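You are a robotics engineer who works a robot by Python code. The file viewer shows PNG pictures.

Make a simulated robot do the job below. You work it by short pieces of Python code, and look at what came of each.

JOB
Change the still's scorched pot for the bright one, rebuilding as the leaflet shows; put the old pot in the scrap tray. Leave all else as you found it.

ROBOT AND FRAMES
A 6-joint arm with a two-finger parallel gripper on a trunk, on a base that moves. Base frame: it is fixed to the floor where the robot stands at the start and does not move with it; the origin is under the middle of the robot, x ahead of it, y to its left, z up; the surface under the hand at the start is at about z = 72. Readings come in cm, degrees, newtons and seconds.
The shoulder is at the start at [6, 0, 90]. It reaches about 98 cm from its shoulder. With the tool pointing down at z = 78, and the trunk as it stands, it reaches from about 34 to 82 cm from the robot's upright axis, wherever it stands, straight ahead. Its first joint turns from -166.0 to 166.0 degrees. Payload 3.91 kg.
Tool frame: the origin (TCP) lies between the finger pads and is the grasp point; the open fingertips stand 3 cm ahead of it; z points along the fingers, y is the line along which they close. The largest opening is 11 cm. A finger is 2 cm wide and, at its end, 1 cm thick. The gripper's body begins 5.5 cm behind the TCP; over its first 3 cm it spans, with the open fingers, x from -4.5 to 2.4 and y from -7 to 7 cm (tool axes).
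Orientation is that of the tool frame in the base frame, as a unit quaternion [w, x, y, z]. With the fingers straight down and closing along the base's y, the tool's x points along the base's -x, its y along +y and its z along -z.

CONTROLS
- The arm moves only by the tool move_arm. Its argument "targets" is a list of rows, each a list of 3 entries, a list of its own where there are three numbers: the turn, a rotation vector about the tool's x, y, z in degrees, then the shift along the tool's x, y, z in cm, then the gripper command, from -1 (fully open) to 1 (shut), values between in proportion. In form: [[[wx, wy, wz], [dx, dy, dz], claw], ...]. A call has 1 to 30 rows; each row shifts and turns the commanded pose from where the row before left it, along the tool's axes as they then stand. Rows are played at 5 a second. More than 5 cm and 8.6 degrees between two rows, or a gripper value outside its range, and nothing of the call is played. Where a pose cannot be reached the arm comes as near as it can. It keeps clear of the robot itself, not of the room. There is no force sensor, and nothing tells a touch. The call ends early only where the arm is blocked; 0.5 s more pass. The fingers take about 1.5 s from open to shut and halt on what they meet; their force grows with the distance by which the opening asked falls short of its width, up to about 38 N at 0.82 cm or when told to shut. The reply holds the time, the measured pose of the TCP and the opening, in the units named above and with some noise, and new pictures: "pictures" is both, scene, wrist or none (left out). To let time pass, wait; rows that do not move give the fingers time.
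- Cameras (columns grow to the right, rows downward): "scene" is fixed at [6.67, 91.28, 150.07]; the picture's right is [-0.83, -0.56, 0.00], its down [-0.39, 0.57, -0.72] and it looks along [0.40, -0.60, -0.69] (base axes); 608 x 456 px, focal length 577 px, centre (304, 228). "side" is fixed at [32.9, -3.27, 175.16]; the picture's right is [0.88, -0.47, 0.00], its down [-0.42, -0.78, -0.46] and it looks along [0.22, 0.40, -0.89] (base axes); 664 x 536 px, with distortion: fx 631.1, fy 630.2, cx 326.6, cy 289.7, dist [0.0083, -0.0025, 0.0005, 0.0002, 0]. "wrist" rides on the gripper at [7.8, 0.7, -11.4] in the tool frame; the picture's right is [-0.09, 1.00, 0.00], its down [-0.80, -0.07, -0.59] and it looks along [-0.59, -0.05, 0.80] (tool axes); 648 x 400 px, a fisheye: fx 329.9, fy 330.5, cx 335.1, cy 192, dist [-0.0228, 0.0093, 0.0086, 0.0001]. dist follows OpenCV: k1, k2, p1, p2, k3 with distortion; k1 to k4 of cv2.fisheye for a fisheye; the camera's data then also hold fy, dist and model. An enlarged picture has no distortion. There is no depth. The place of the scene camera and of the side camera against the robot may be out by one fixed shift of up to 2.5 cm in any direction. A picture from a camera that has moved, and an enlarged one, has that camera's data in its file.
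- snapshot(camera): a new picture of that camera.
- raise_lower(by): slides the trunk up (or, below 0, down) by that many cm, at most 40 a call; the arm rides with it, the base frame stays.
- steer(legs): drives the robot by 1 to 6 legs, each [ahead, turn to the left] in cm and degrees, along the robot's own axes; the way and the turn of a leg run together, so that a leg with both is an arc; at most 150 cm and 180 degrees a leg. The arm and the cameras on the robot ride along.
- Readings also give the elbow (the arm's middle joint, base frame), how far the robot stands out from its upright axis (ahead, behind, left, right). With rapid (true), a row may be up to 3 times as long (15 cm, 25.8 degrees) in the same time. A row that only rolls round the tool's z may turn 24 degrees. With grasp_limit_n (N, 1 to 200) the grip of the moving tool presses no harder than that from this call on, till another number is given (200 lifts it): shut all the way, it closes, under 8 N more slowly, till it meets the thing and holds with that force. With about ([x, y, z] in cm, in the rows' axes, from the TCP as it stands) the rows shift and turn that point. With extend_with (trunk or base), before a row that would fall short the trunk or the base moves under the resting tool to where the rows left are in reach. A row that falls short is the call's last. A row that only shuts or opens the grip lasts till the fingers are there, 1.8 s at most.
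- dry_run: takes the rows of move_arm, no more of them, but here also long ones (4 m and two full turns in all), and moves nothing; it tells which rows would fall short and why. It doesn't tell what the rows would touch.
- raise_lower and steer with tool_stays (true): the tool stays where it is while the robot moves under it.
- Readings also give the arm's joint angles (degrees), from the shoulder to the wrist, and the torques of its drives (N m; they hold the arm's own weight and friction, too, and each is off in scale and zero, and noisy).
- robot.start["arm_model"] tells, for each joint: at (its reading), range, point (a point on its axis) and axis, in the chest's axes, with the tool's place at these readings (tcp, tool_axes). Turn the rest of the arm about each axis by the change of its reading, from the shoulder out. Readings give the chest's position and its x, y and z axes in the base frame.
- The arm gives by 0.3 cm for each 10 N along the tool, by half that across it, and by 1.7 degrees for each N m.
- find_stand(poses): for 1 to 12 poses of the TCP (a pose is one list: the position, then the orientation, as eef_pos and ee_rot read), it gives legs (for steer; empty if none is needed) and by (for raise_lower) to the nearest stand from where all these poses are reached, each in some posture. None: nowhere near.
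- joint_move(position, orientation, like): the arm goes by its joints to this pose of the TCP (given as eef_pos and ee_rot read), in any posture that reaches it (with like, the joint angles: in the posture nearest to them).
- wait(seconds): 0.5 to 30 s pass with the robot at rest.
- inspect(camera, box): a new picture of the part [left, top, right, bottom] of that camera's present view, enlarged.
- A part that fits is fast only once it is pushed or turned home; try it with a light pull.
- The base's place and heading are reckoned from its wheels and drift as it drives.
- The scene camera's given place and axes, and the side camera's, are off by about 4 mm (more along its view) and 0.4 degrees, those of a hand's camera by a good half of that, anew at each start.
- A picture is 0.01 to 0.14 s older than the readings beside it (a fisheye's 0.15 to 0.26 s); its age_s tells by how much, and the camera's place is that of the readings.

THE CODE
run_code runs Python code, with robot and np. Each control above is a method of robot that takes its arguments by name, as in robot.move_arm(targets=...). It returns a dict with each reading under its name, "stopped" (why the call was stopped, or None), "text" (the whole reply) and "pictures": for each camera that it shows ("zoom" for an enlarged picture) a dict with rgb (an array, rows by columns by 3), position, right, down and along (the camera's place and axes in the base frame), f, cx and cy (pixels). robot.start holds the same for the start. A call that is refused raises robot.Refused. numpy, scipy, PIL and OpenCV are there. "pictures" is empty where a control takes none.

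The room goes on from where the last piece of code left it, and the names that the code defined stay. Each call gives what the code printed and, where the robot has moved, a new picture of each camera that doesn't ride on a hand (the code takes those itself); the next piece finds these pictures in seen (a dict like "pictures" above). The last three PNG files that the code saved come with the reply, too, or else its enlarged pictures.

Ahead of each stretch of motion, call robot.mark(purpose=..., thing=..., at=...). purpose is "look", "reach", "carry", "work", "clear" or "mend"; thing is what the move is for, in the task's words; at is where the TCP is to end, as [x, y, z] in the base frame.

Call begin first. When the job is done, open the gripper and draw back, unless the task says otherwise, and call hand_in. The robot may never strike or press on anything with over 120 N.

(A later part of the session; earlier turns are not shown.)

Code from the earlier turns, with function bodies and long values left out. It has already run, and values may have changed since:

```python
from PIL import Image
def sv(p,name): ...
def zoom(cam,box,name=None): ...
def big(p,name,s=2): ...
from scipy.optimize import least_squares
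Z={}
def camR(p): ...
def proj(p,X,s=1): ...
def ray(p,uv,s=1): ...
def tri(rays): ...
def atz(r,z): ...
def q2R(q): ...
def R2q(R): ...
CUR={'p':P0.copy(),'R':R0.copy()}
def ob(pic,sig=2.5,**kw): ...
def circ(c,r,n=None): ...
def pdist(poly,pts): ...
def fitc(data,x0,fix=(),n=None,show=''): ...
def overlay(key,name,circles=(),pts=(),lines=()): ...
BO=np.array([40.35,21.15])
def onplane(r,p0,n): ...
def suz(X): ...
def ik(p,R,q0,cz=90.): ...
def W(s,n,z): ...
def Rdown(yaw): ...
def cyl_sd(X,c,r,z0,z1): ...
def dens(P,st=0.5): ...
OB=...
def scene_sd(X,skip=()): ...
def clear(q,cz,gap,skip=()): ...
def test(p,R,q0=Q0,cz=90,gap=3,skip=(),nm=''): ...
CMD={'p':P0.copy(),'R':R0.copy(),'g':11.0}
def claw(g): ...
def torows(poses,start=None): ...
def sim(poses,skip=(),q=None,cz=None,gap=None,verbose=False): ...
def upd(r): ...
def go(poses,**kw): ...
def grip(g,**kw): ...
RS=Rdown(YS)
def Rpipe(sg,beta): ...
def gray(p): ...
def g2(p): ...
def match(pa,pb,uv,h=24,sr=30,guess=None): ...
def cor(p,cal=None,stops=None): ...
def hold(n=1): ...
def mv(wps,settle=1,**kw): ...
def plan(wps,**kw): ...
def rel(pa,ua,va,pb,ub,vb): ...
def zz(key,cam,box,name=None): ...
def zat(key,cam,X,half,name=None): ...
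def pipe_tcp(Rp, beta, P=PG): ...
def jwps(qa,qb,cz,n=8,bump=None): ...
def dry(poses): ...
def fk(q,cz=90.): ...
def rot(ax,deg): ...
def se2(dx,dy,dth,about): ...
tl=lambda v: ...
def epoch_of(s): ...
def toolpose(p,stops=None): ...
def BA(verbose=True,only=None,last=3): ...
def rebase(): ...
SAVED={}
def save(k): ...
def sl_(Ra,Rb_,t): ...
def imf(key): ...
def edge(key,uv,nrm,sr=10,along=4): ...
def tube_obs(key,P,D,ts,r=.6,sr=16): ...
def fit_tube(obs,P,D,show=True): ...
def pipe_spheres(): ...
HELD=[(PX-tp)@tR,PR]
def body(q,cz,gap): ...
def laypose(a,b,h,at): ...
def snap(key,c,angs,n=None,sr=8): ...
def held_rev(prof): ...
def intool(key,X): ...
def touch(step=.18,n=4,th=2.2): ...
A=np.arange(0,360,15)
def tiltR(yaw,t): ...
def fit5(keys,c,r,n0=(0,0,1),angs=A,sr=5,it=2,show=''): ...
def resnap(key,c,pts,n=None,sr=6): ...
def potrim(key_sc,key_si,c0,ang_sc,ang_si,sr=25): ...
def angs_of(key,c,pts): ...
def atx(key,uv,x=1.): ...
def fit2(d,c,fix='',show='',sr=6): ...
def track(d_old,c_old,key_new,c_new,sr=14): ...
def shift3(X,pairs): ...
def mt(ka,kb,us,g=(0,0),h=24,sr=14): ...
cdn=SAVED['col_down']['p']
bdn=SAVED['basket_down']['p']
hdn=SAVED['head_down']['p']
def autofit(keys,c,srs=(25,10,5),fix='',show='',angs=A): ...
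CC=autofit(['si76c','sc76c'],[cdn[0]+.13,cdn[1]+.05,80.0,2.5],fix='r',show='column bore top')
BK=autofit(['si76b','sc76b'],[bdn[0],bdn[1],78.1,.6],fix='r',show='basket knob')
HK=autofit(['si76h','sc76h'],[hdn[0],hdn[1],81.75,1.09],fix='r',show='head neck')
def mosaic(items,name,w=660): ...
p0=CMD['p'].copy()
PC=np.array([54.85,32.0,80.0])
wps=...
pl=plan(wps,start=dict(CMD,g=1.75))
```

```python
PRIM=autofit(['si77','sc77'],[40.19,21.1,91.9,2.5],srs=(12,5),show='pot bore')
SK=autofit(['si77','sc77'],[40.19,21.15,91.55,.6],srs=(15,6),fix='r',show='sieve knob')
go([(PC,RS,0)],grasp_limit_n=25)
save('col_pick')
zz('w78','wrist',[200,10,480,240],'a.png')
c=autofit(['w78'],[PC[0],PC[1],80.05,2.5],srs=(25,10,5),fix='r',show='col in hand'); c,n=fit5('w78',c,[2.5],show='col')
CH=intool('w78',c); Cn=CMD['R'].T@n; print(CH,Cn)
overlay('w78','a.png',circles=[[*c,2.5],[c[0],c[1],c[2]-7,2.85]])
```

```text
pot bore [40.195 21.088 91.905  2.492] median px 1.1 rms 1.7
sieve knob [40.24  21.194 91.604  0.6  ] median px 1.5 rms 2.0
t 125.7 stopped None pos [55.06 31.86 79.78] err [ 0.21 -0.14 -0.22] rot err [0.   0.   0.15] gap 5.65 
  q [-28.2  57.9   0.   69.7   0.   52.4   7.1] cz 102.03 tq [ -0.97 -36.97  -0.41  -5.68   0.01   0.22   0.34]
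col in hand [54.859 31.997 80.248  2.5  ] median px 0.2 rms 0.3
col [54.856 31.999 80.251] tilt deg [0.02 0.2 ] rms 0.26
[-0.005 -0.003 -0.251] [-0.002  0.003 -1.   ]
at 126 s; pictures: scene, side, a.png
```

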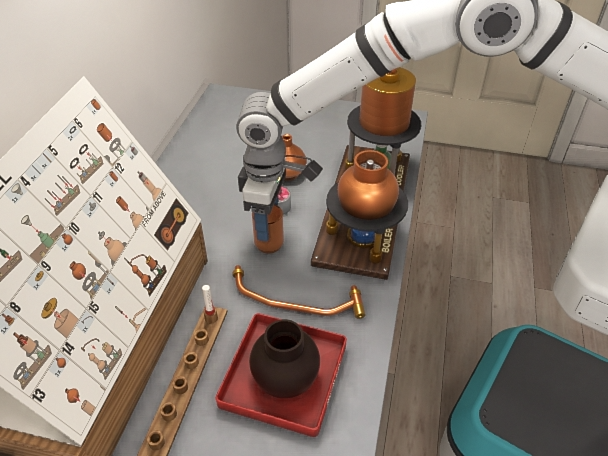

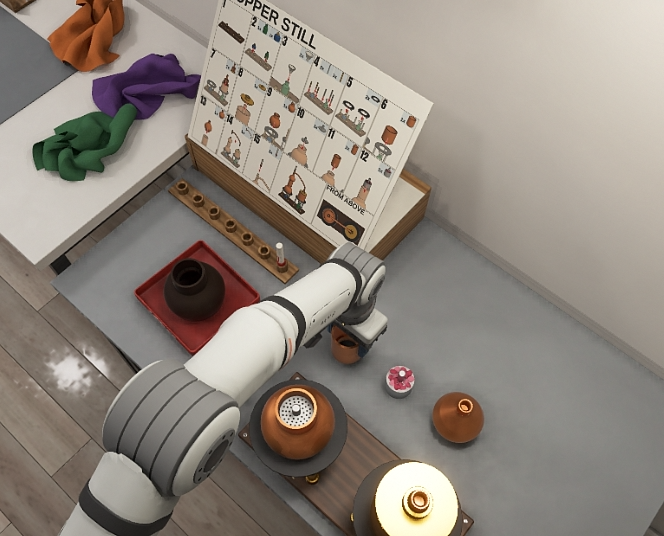

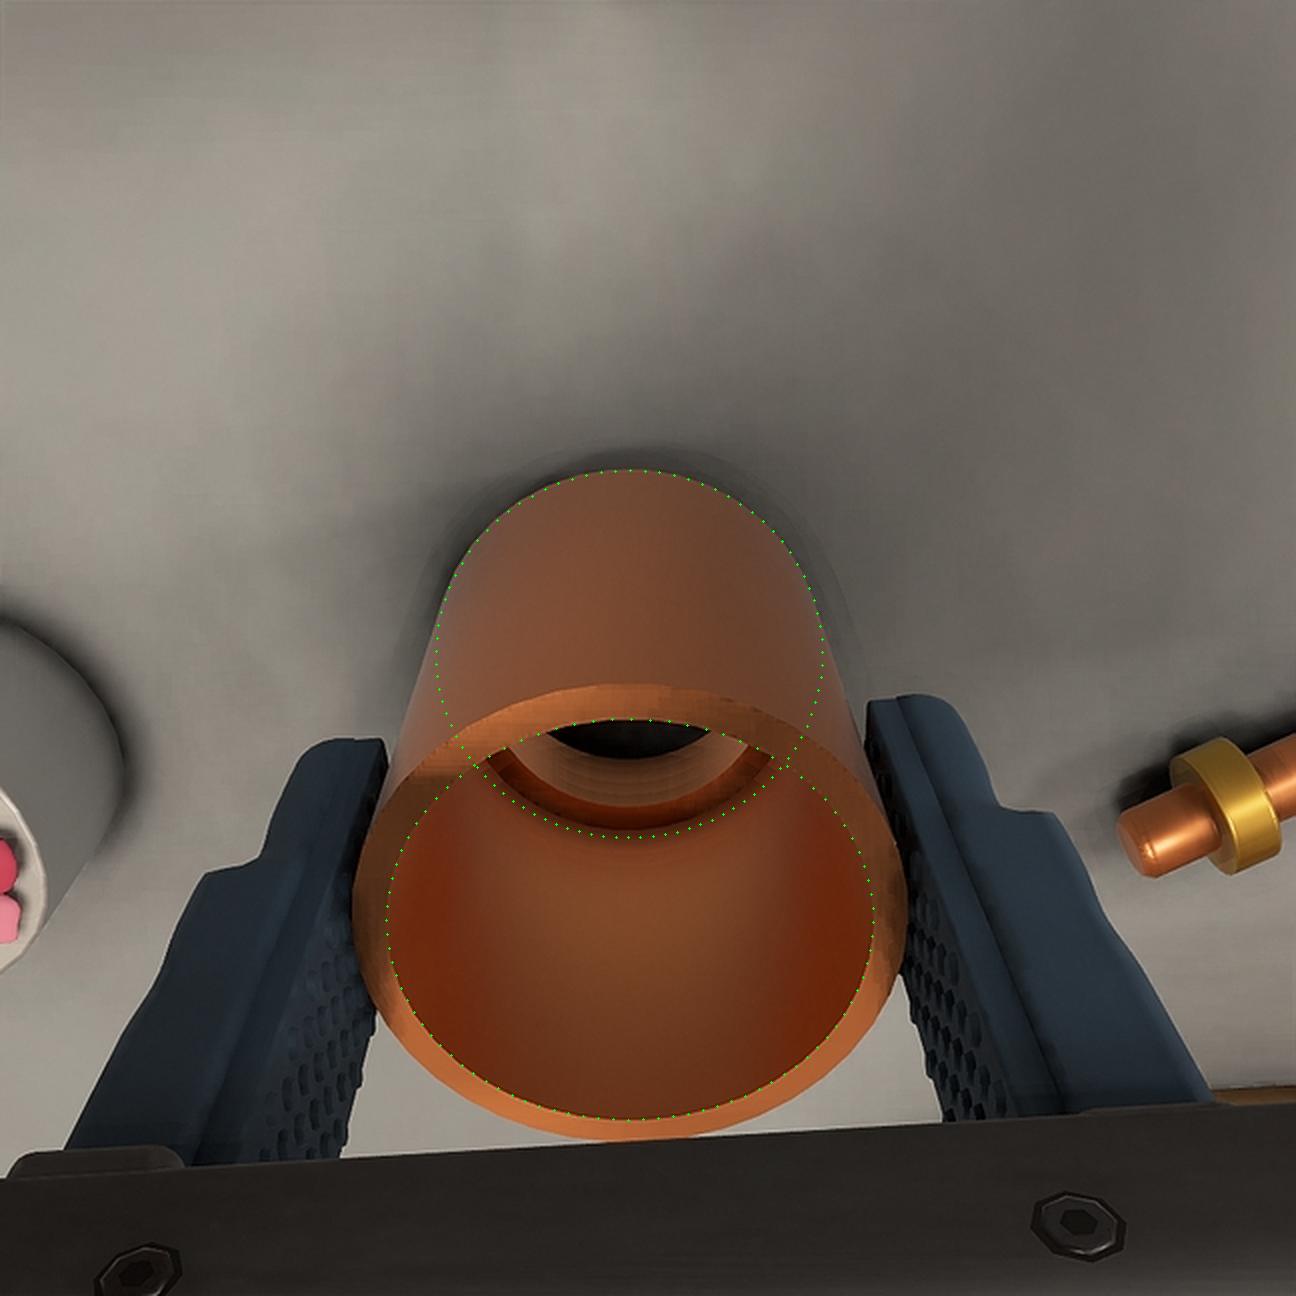

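```python
COLOB=OB.pop('col_down'); held_rev([(0.2,2.85),(3,2.85),(6.3,2.85),(7.4,2.4)])
PCN=np.array([40.27,21.23,98.65]); p0=CMD['p'].copy()
wps=[dict(p=p0+[0,0,14],v=3.5,b=5),dict(p=np.array([48,27,104.5]),v=3.5,b=4),dict(p=PCN+[.3,.2,5.5],v=3,b=2),dict(p=PCN+[0,0,1.8],v=1.5)]
pl=plan(wps); sim(pl,gap=5.7)
robot.mark(purpose='carry',thing='column',at=PCN.tolist())
go(pl+[pl[-1]]*2)
zz('w79','wrist',[230,30,450,240],'a.png')
zat('sc79','scene',(40.19,21.1,93),30,'b.png')
zat('si79','side',(40.19,21.1,95),36,'c.png')
```

```text
16 rows; q min [-28.  18.   0.  68.   0.  52.   4.] max [-25.  58.   0. 105.   0.  68.   7.] max dq [1. 4. 0. 6. 0. 3. 1.] end [-25.  19.   0. 105.   0.  56.   4.]
   [(0.5, 'pot', 'held', 15), (1.0, 'table', 'held', 0), (5.2, 'basket_down', 'finger', 0), (6.0, 'leaflet', 'body', 0), (8.2, 'ring', 'held', 0)]
t 129.4 stopped None pos [ 40.45  21.24 100.39] err [ 0.18  0.01 -0.06] rot err [0.   0.   0.15] gap 5.65 
  q [-25.2  19.4   0.  104.4   0.   56.2   4.1] cz 102.03 tq [ -0.96 -24.04  -0.41  -5.95  -0.1    0.27   0.36]
at 129 s; pictures: scene, side, a.png, b.png, c.png
```

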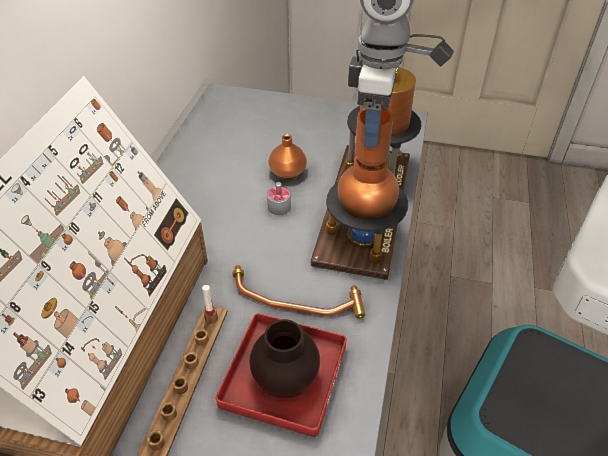

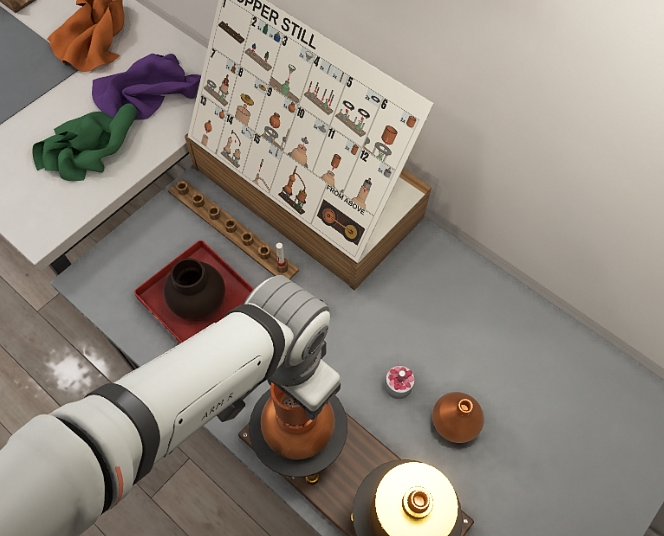

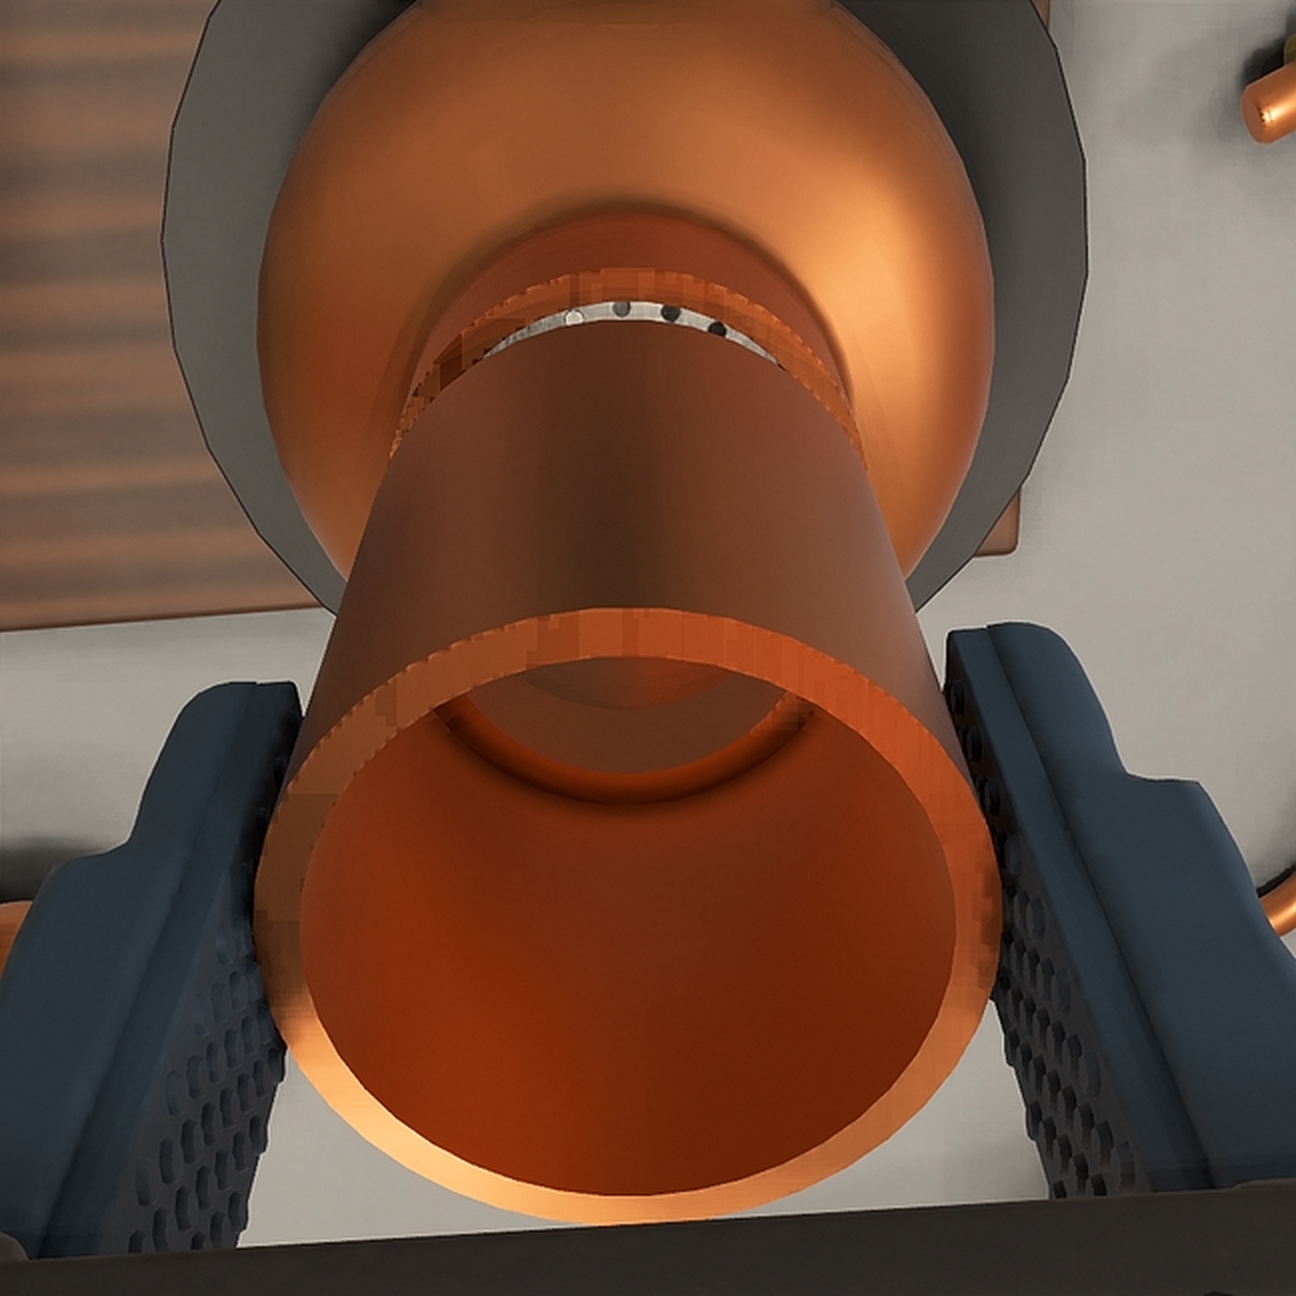

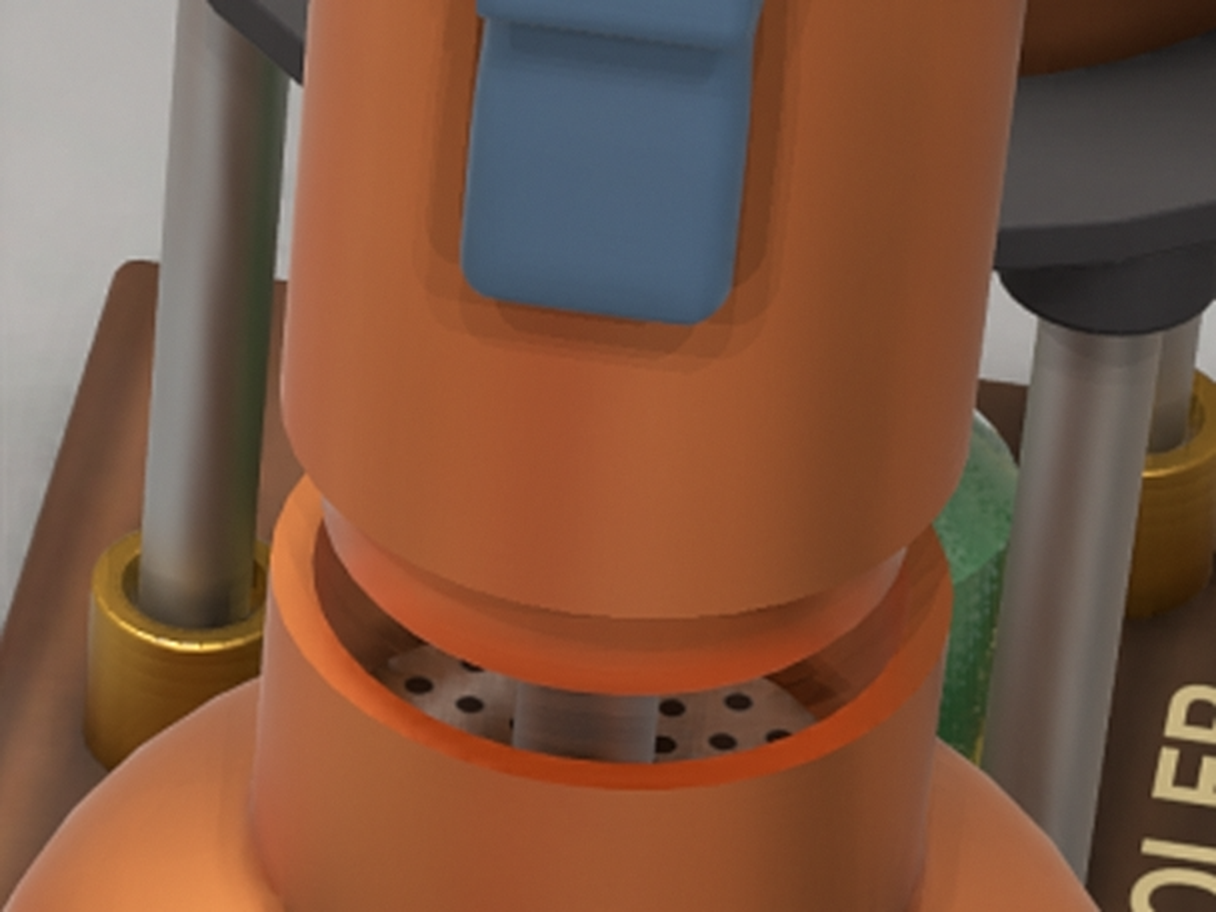

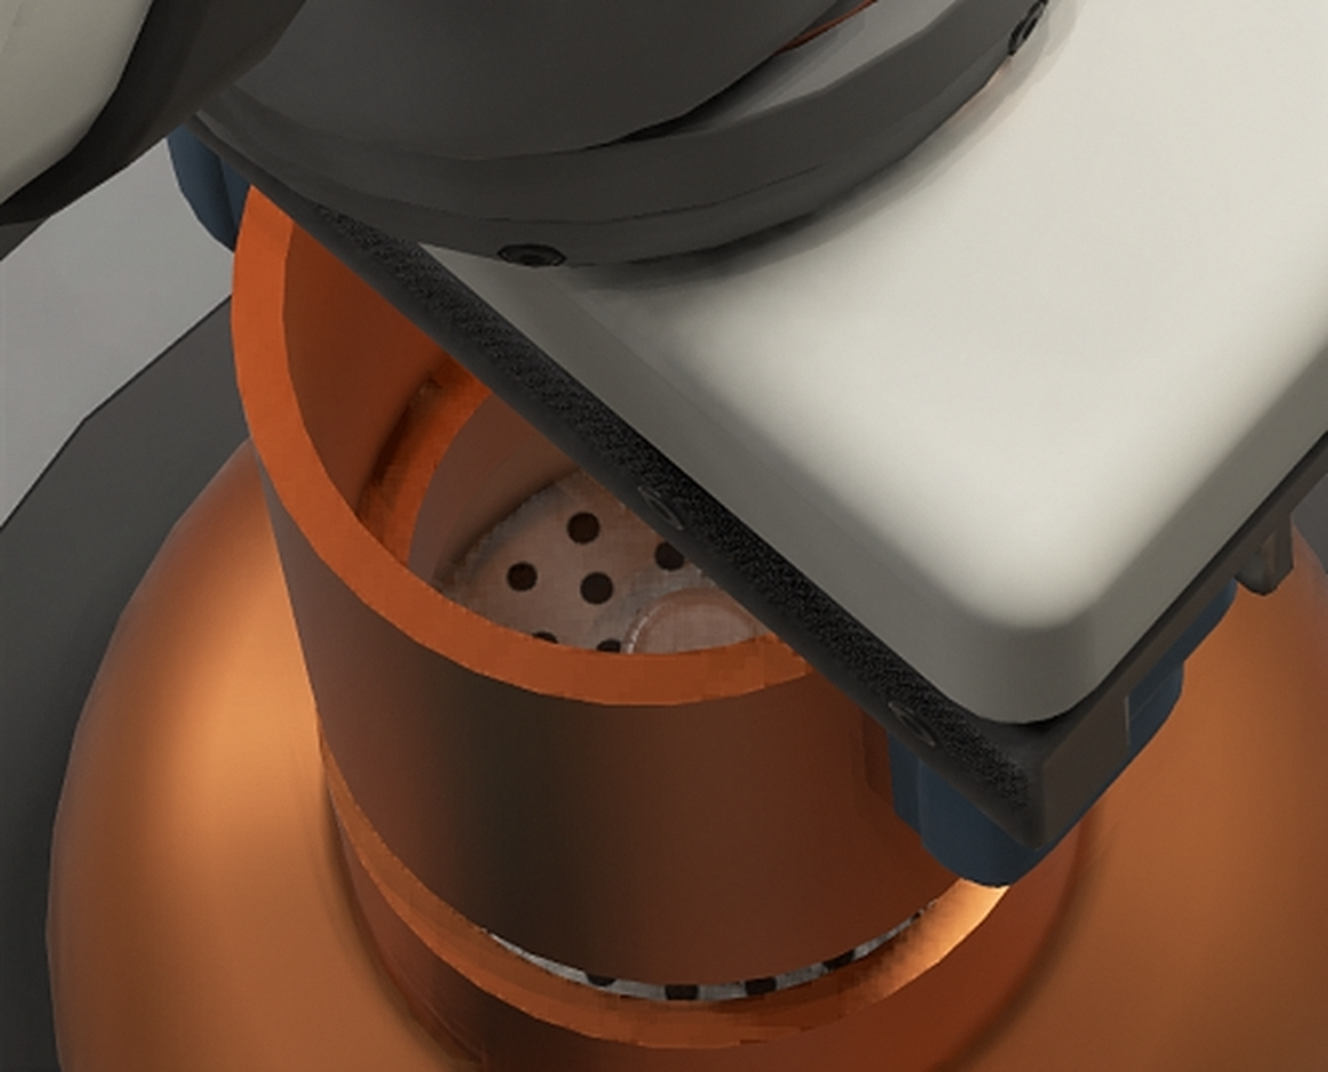

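```python
sh={'sc79':[(284,420),(300,465),(340,518),(400,565),(480,597),(560,613),(640,619),(720,615),(800,599),(880,565),(935,522),(962,475)],
    'si79':[(325,745),(350,795),(400,860),(460,915),(530,957),(600,979),(680,985),(760,980),(830,960),(900,927),(950,890)]}
cs_=fit2(sh,[40.19,21.1,93.7,2.85],fix='r',show='col shoulder')
rm={'sc79':[(270,570),(280,520),(285,635),(330,690),(400,740),(480,770),(560,785),(640,790),(720,783),(800,760),(880,715),(935,660),(952,610)],
    'si79':[(332,810),(360,868),(410,930),(470,985),(550,1025),(630,1044),(700,1047),(790,1037),(870,1010),(940,965),(990,915)]}
cr=fit2(rm,[40.19,21.1,91.9,2.85],fix='r',show='pot rim')
print('need',cr-cs_)
sp={'sc79':[(335,548),(365,595),(420,642),(490,675),(560,690),(640,695),(720,687),(790,665),(850,628),(890,585)]}
print(fit2(sp,[cs_[0],cs_[1],92.5,2.4],fix='xy',show='spigot'))
```

```text
col shoulder raw [40.229 21.087 93.62   2.85 ] rms px 2.1
col shoulder [40.223 21.091 93.639  2.85 ] rms px 2.9
pot rim raw [40.189 21.097 91.896  2.85 ] rms px 2.7
pot rim [40.183 21.108 91.917  2.85 ] rms px 1.8
need [-0.04   0.017 -1.722  0.   ]
spigot raw [40.223 21.091 92.495  2.383] rms px 1.8
spigot [40.223 21.091 92.525  2.404] rms px 1.8
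[40.223 21.091 92.525  2.404]
at 129 s; pictures: none, as the robot has not moved
```

```python
p0=CMD['p'].copy(); dl=np.array([-.04,.0,0]); t0=CUR['tq'][1]
go([(p0+dl+[0,0,-z],RS,0) for z in (.25,.55,.9,1.25,1.45,1.45)]); print(CUR['tq'][1]-t0)
zat('sc80','scene',(40.19,21.1,93),30,'b.png')
zz('w80','wrist',[230,30,450,240],'a.png')
c=autofit(['w80'],[*(CMD['p']+CMD['R']@CH),2.5],srs=(10,5),fix='r'); print(intool('w80',c),CH)
```

```text
t 130.9 stopped None pos [40.42 21.08 99.  ] err [ 0.19 -0.15  0.  ] rot err [0.   0.   0.15] gap 5.65 
  q [-25.1  20.3   0.  105.6   0.   54.1   4.1] cz 102.03 tq [ -1.15 -23.15  -0.14  -6.18  -0.2    0.28   0.38]
0.8900000000000006
 [40.238 21.227 99.248  2.5  ] median px 0.3 rms 0.4
[-0.007 -0.006 -0.248] [-0.005 -0.003 -0.251]
at 131 s; pictures: scene, side, b.png, a.png
```

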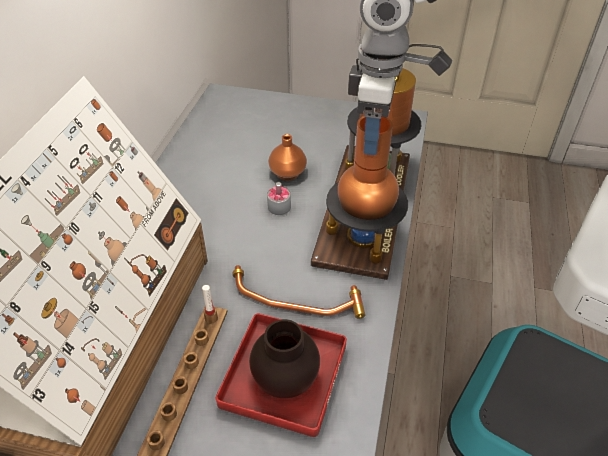

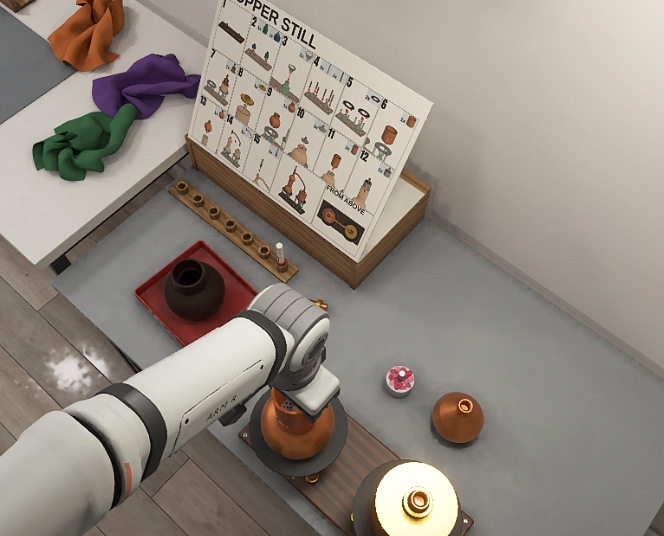

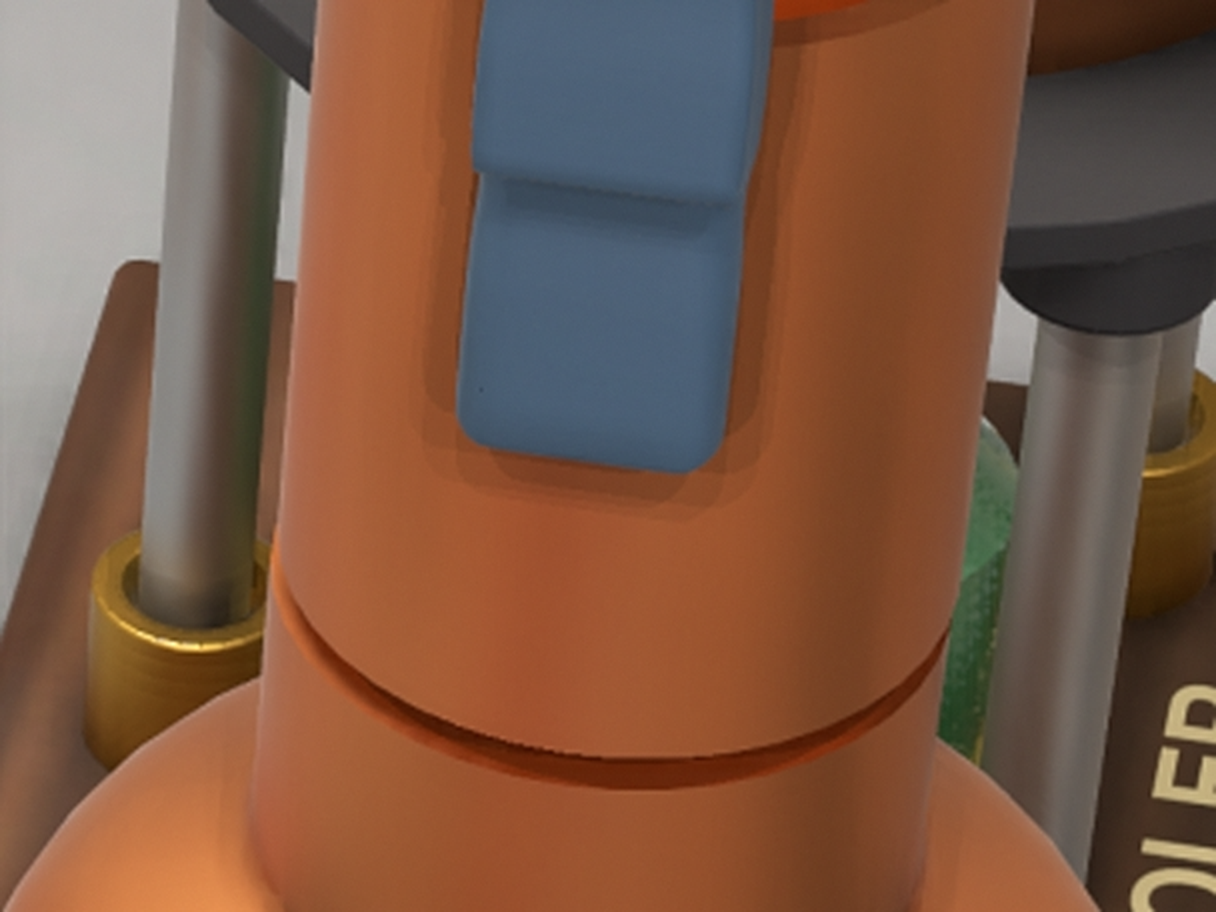

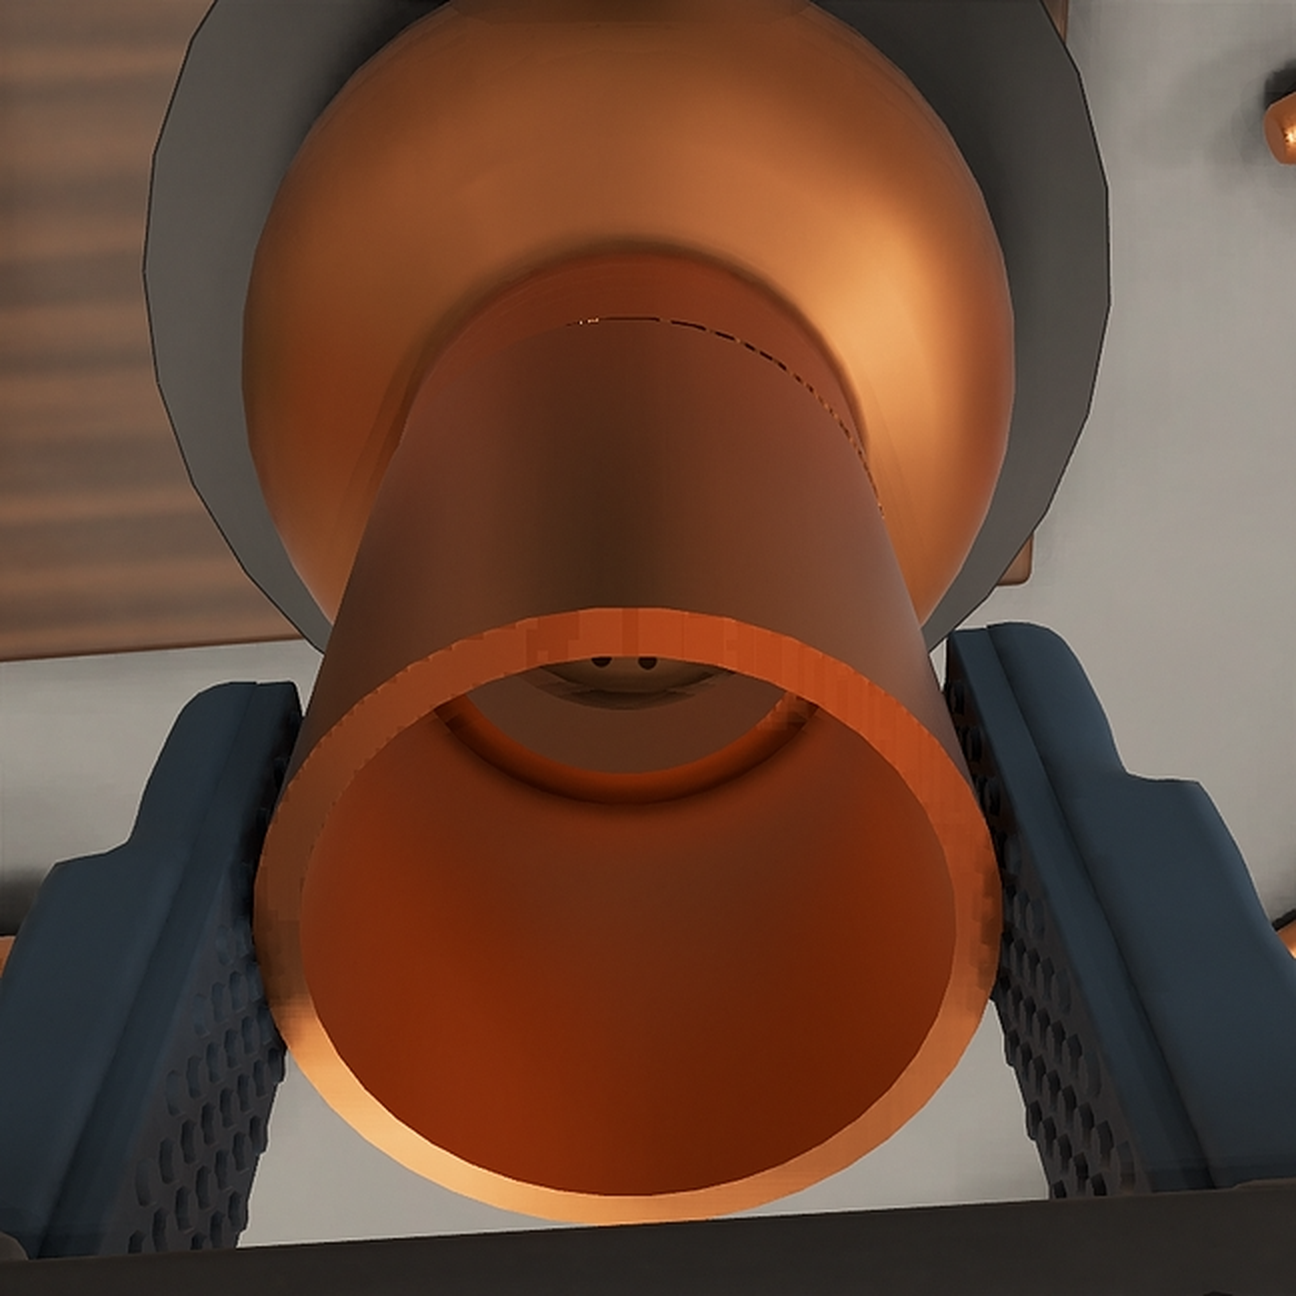

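```python
t0=CUR['tq'][1]
go([(CMD['p']+[.02,.02,-.25],RS,0),(CMD['p']+[.02,.03,-.45],RS,0)]); print(CUR['tq'][1]-t0)
zat('sc81','scene',(40.19,21.1,93),30,'b.png')
```

```text
t 131.6 stopped None pos [40.39 21.2  98.78] err [ 0.14 -0.06  0.23] rot err [0.   0.   0.15] gap 5.65 
  q [-25.3  20.6   0.  105.7   0.   53.7   4.2] cz 102.04 tq [ -1.3  -21.04  -0.14  -4.85   0.16   0.15   0.34]
2.1099999999999994
at 132 s; pictures: scene, side, b.png
```

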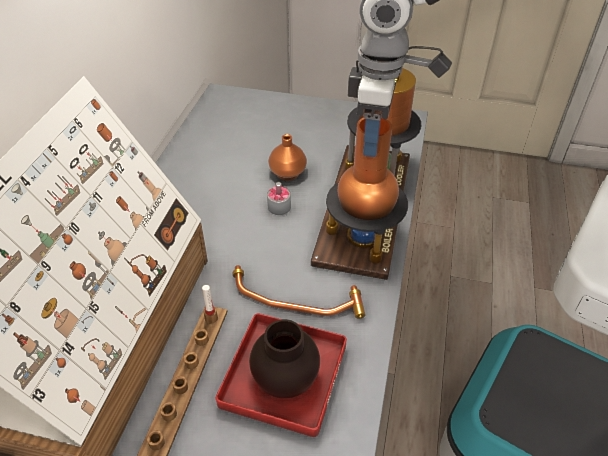

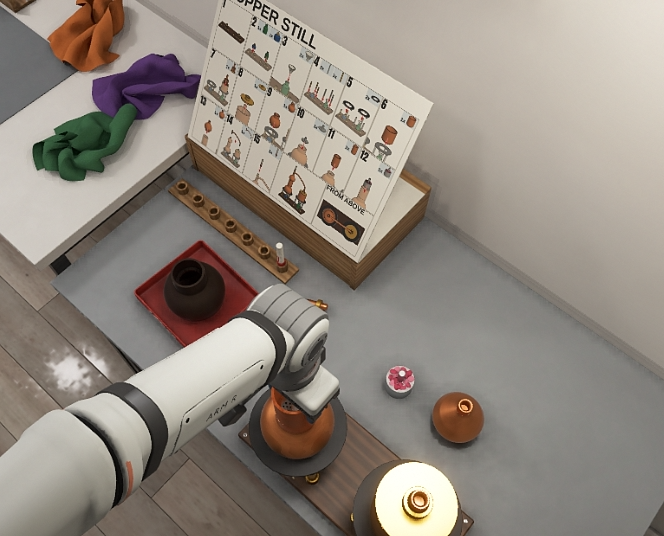

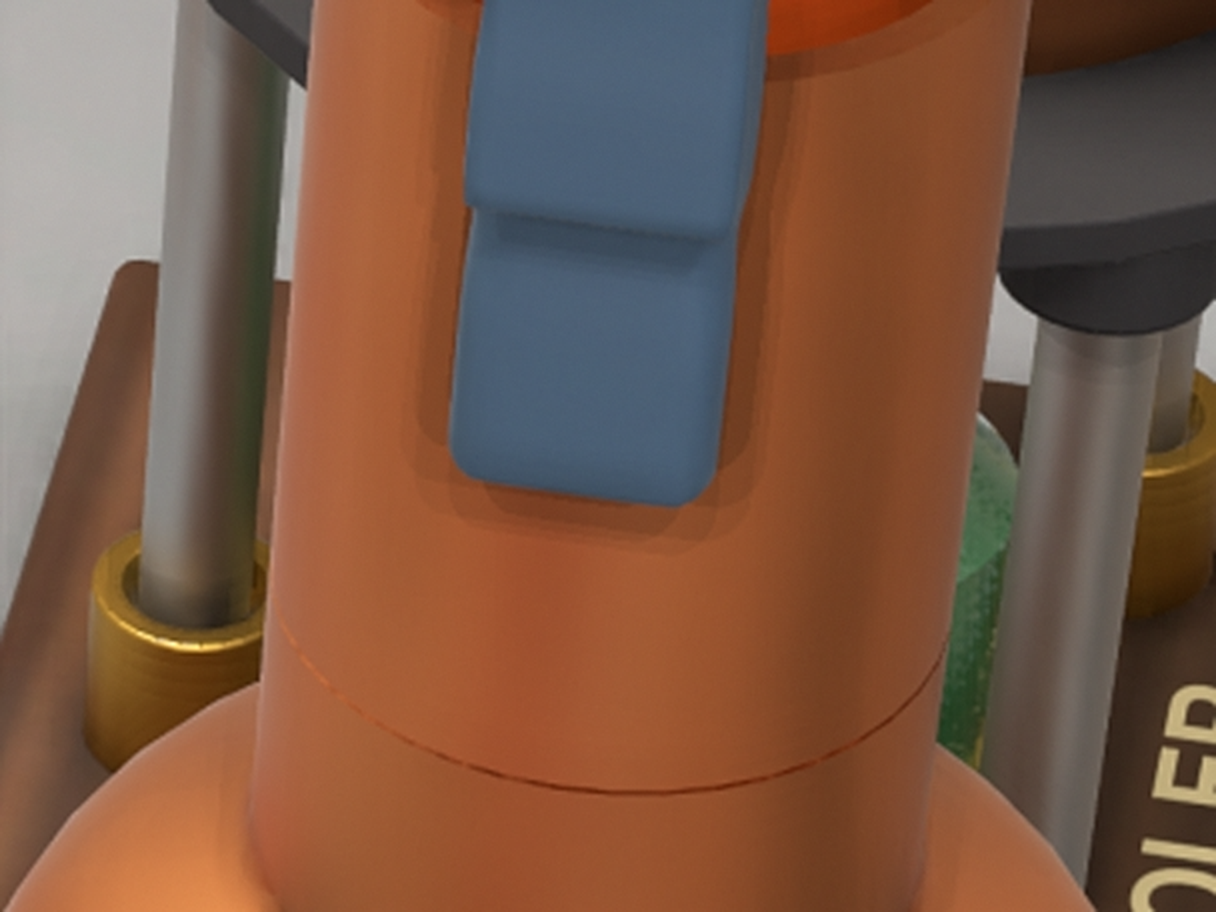

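```python
save('col_on2'); HELD.clear(); OB['column']=[(BO,2.85,92,98.9)]
p0=CMD['p'].copy(); PB=np.array([59.57,22.10,79.72])
wps=[dict(p=p0+[0,0,7],g=7.5,v=3,b=2.5),dict(p=np.array([54,22,104.]),g=5,v=4,b=5),dict(p=PB+[0,0,12],g=3.2,v=4,b=3),dict(p=PB,g=3,v=2.5)]
pl=plan(wps,start=dict(CMD,g=7.5)); sim(pl,verbose=True)
```

```text
0 [40.2 21.3 99.4] [-25.  20.   0. 105.   0.  54.   4.] [(0.8, 'column', 'finger'), (4.6, 'pot', 'finger')]
1 [ 40.2  21.3 101.3] [-25.  19.   0. 104.   0.  57.   4.] [(0.8, 'column', 'finger'), (6.4, 'pot', 'finger')]
2 [ 40.4  21.3 104. ] [-25.  17.   0. 102.   0.  61.   4.] [(2.4, 'column', 'finger'), (9.1, 'pot', 'finger')]
3 [ 41.9  21.3 105.3] [-24.  19.   0.  98.   0.  64.   4.] [(3.5, 'column', 'finger'), (10.3, 'pot', 'finger')]
4 [ 45.5  21.5 105. ] [-23.  23.   0.  91.   0.  66.   2.] [(3.7, 'column', 'finger'), (10.2, 'pot', 'finger')]
5 [ 49.3  21.7 104.5] [-22.  28.   0.  84.   0.  68.   1.] [(5.7, 'column', 'finger'), (10.9, 'pot', 'finger')]
6 [ 52.6  21.9 103.5] [-21.  34.   0.  77.   0.  70.  -0.] [(8.3, 'column', 'finger'), (11.9, 'pot', 'finger')]
7 [ 55.   22.  101.2] [-20.  38.   0.  73.   0.  69.  -1.] [(10.5, 'column', 'finger'), (12.4, 'pot', 'finger')]
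8 [56.7 22.  97.9] [-19.  42.   0.  71.   0.  67.  -1.] [(10.1, 'column', 'cam'), (11.7, 'pot', 'finger')]
9 [58.3 22.1 94.5] [-19.  46.   0.  69.   0.  65.  -2.] [(8.1, 'column', 'cam'), (11.8, 'pot', 'finger')]
10 [59.2 22.1 91.7] [-19.  49.   0.  67.   0.  64.  -2.] [(7.1, 'column', 'cam'), (10.4, 'head_down', 'finger')]
11 [59.6 22.1 89.4] [-19.  51.   0.  67.   0.  62.  -2.] [(6.4, 'column', 'cam'), (8.3, 'basket_down', 'finger')]
12 [59.6 22.1 87. ] [-19.  53.   0.  68.   0.  59.  -2.] [(5.9, 'column', 'cam'), (6.0, 'basket_down', 'finger')]
13 [59.6 22.1 84.7] [-19.  55.   0.  68.   0.  57.  -2.] [(3.7, 'basket_down', 'finger'), (5.2, 'head_down', 'finger')]
14 [59.6 22.1 82.3] [-19.  57.   0.  69.   0.  55.  -2.] [(1.7, 'basket_down', 'finger'), (4.4, 'head_down', 'finger')]
15 [59.6 22.1 80.5] [-19.  58.   0.  69.   0.  53.  -2.] [(1.0, 'basket_down', 'finger'), (4.3, 'head_down', 'finger')]
16 [59.6 22.1 79.7] [-19.  59.   0.  69.   0.  53.  -2.] [(0.7, 'basket_down', 'finger'), (4.3, 'head_down', 'finger')]
17 rows; q min [-25.  17.   0.  67.   0.  53.  -2.] max [-19.  59.   0. 106.   0.  70.   4.] max dq [1. 5. 0. 8. 0. 4. 1.] end [-19.  59.   0.  69.   0.  53.  -2.]
   [(0.7, 'basket_down', 'finger', 16), (0.8, 'column', 'finger', 0), (4.3, 'head_down', 'finger', 15), (4.3, 'pot', 'cam', 16), (4.8, 'table', 'finger', 16)]
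at 132 s; pictures: none, as the robot has not moved
```

```python
robot.mark(purpose='clear',thing='column',at=(p0+[0,0,6]).tolist())
go([(p0,RS,7.5)]+pl[:3])
robot.mark(purpose='reach',thing='basket',at=PB.tolist())
go(pl[3:]+[pl[-1]]*2)
zz('w82','wrist',[250,70,430,230],'a.png')
zat('si82','side',(40.19,21.1,98.9),30,'b.png'); zat('sc82','scene',(40.19,21.1,98.5),28,'c.png')
CT=autofit(['si82','sc82'],[40.19,21.1,98.9,2.5],srs=(12,5),show='column bore')
```

```text
t 133.3 stopped None pos [ 40.21  21.21 104.02] err [-0.146 -0.056  0.057] rot err [0.   0.   0.15] gap 7.47 
  q [-25.2  17.    0.  101.7   0.   61.3   4.1] cz 102.03 tq [ -1.59 -21.12  -0.28  -6.03  -0.12   0.2    0.41]
t 136.7 stopped None pos [59.71 22.1  79.66] err [ 0.14  0.   -0.06] rot err [-0.09 -0.13  0.26] gap 3.03 
  q [-19.   58.5   0.   68.8  -0.2  52.6  -2.1] cz 102.03 tq [ -1.24 -38.8   -0.32  -5.66  -0.11   0.22   0.38]
column bore [40.172 21.1   98.947  2.497] median px 0.7 rms 1.5
at 137 s; pictures: scene, side, a.png, b.png, c.png
```

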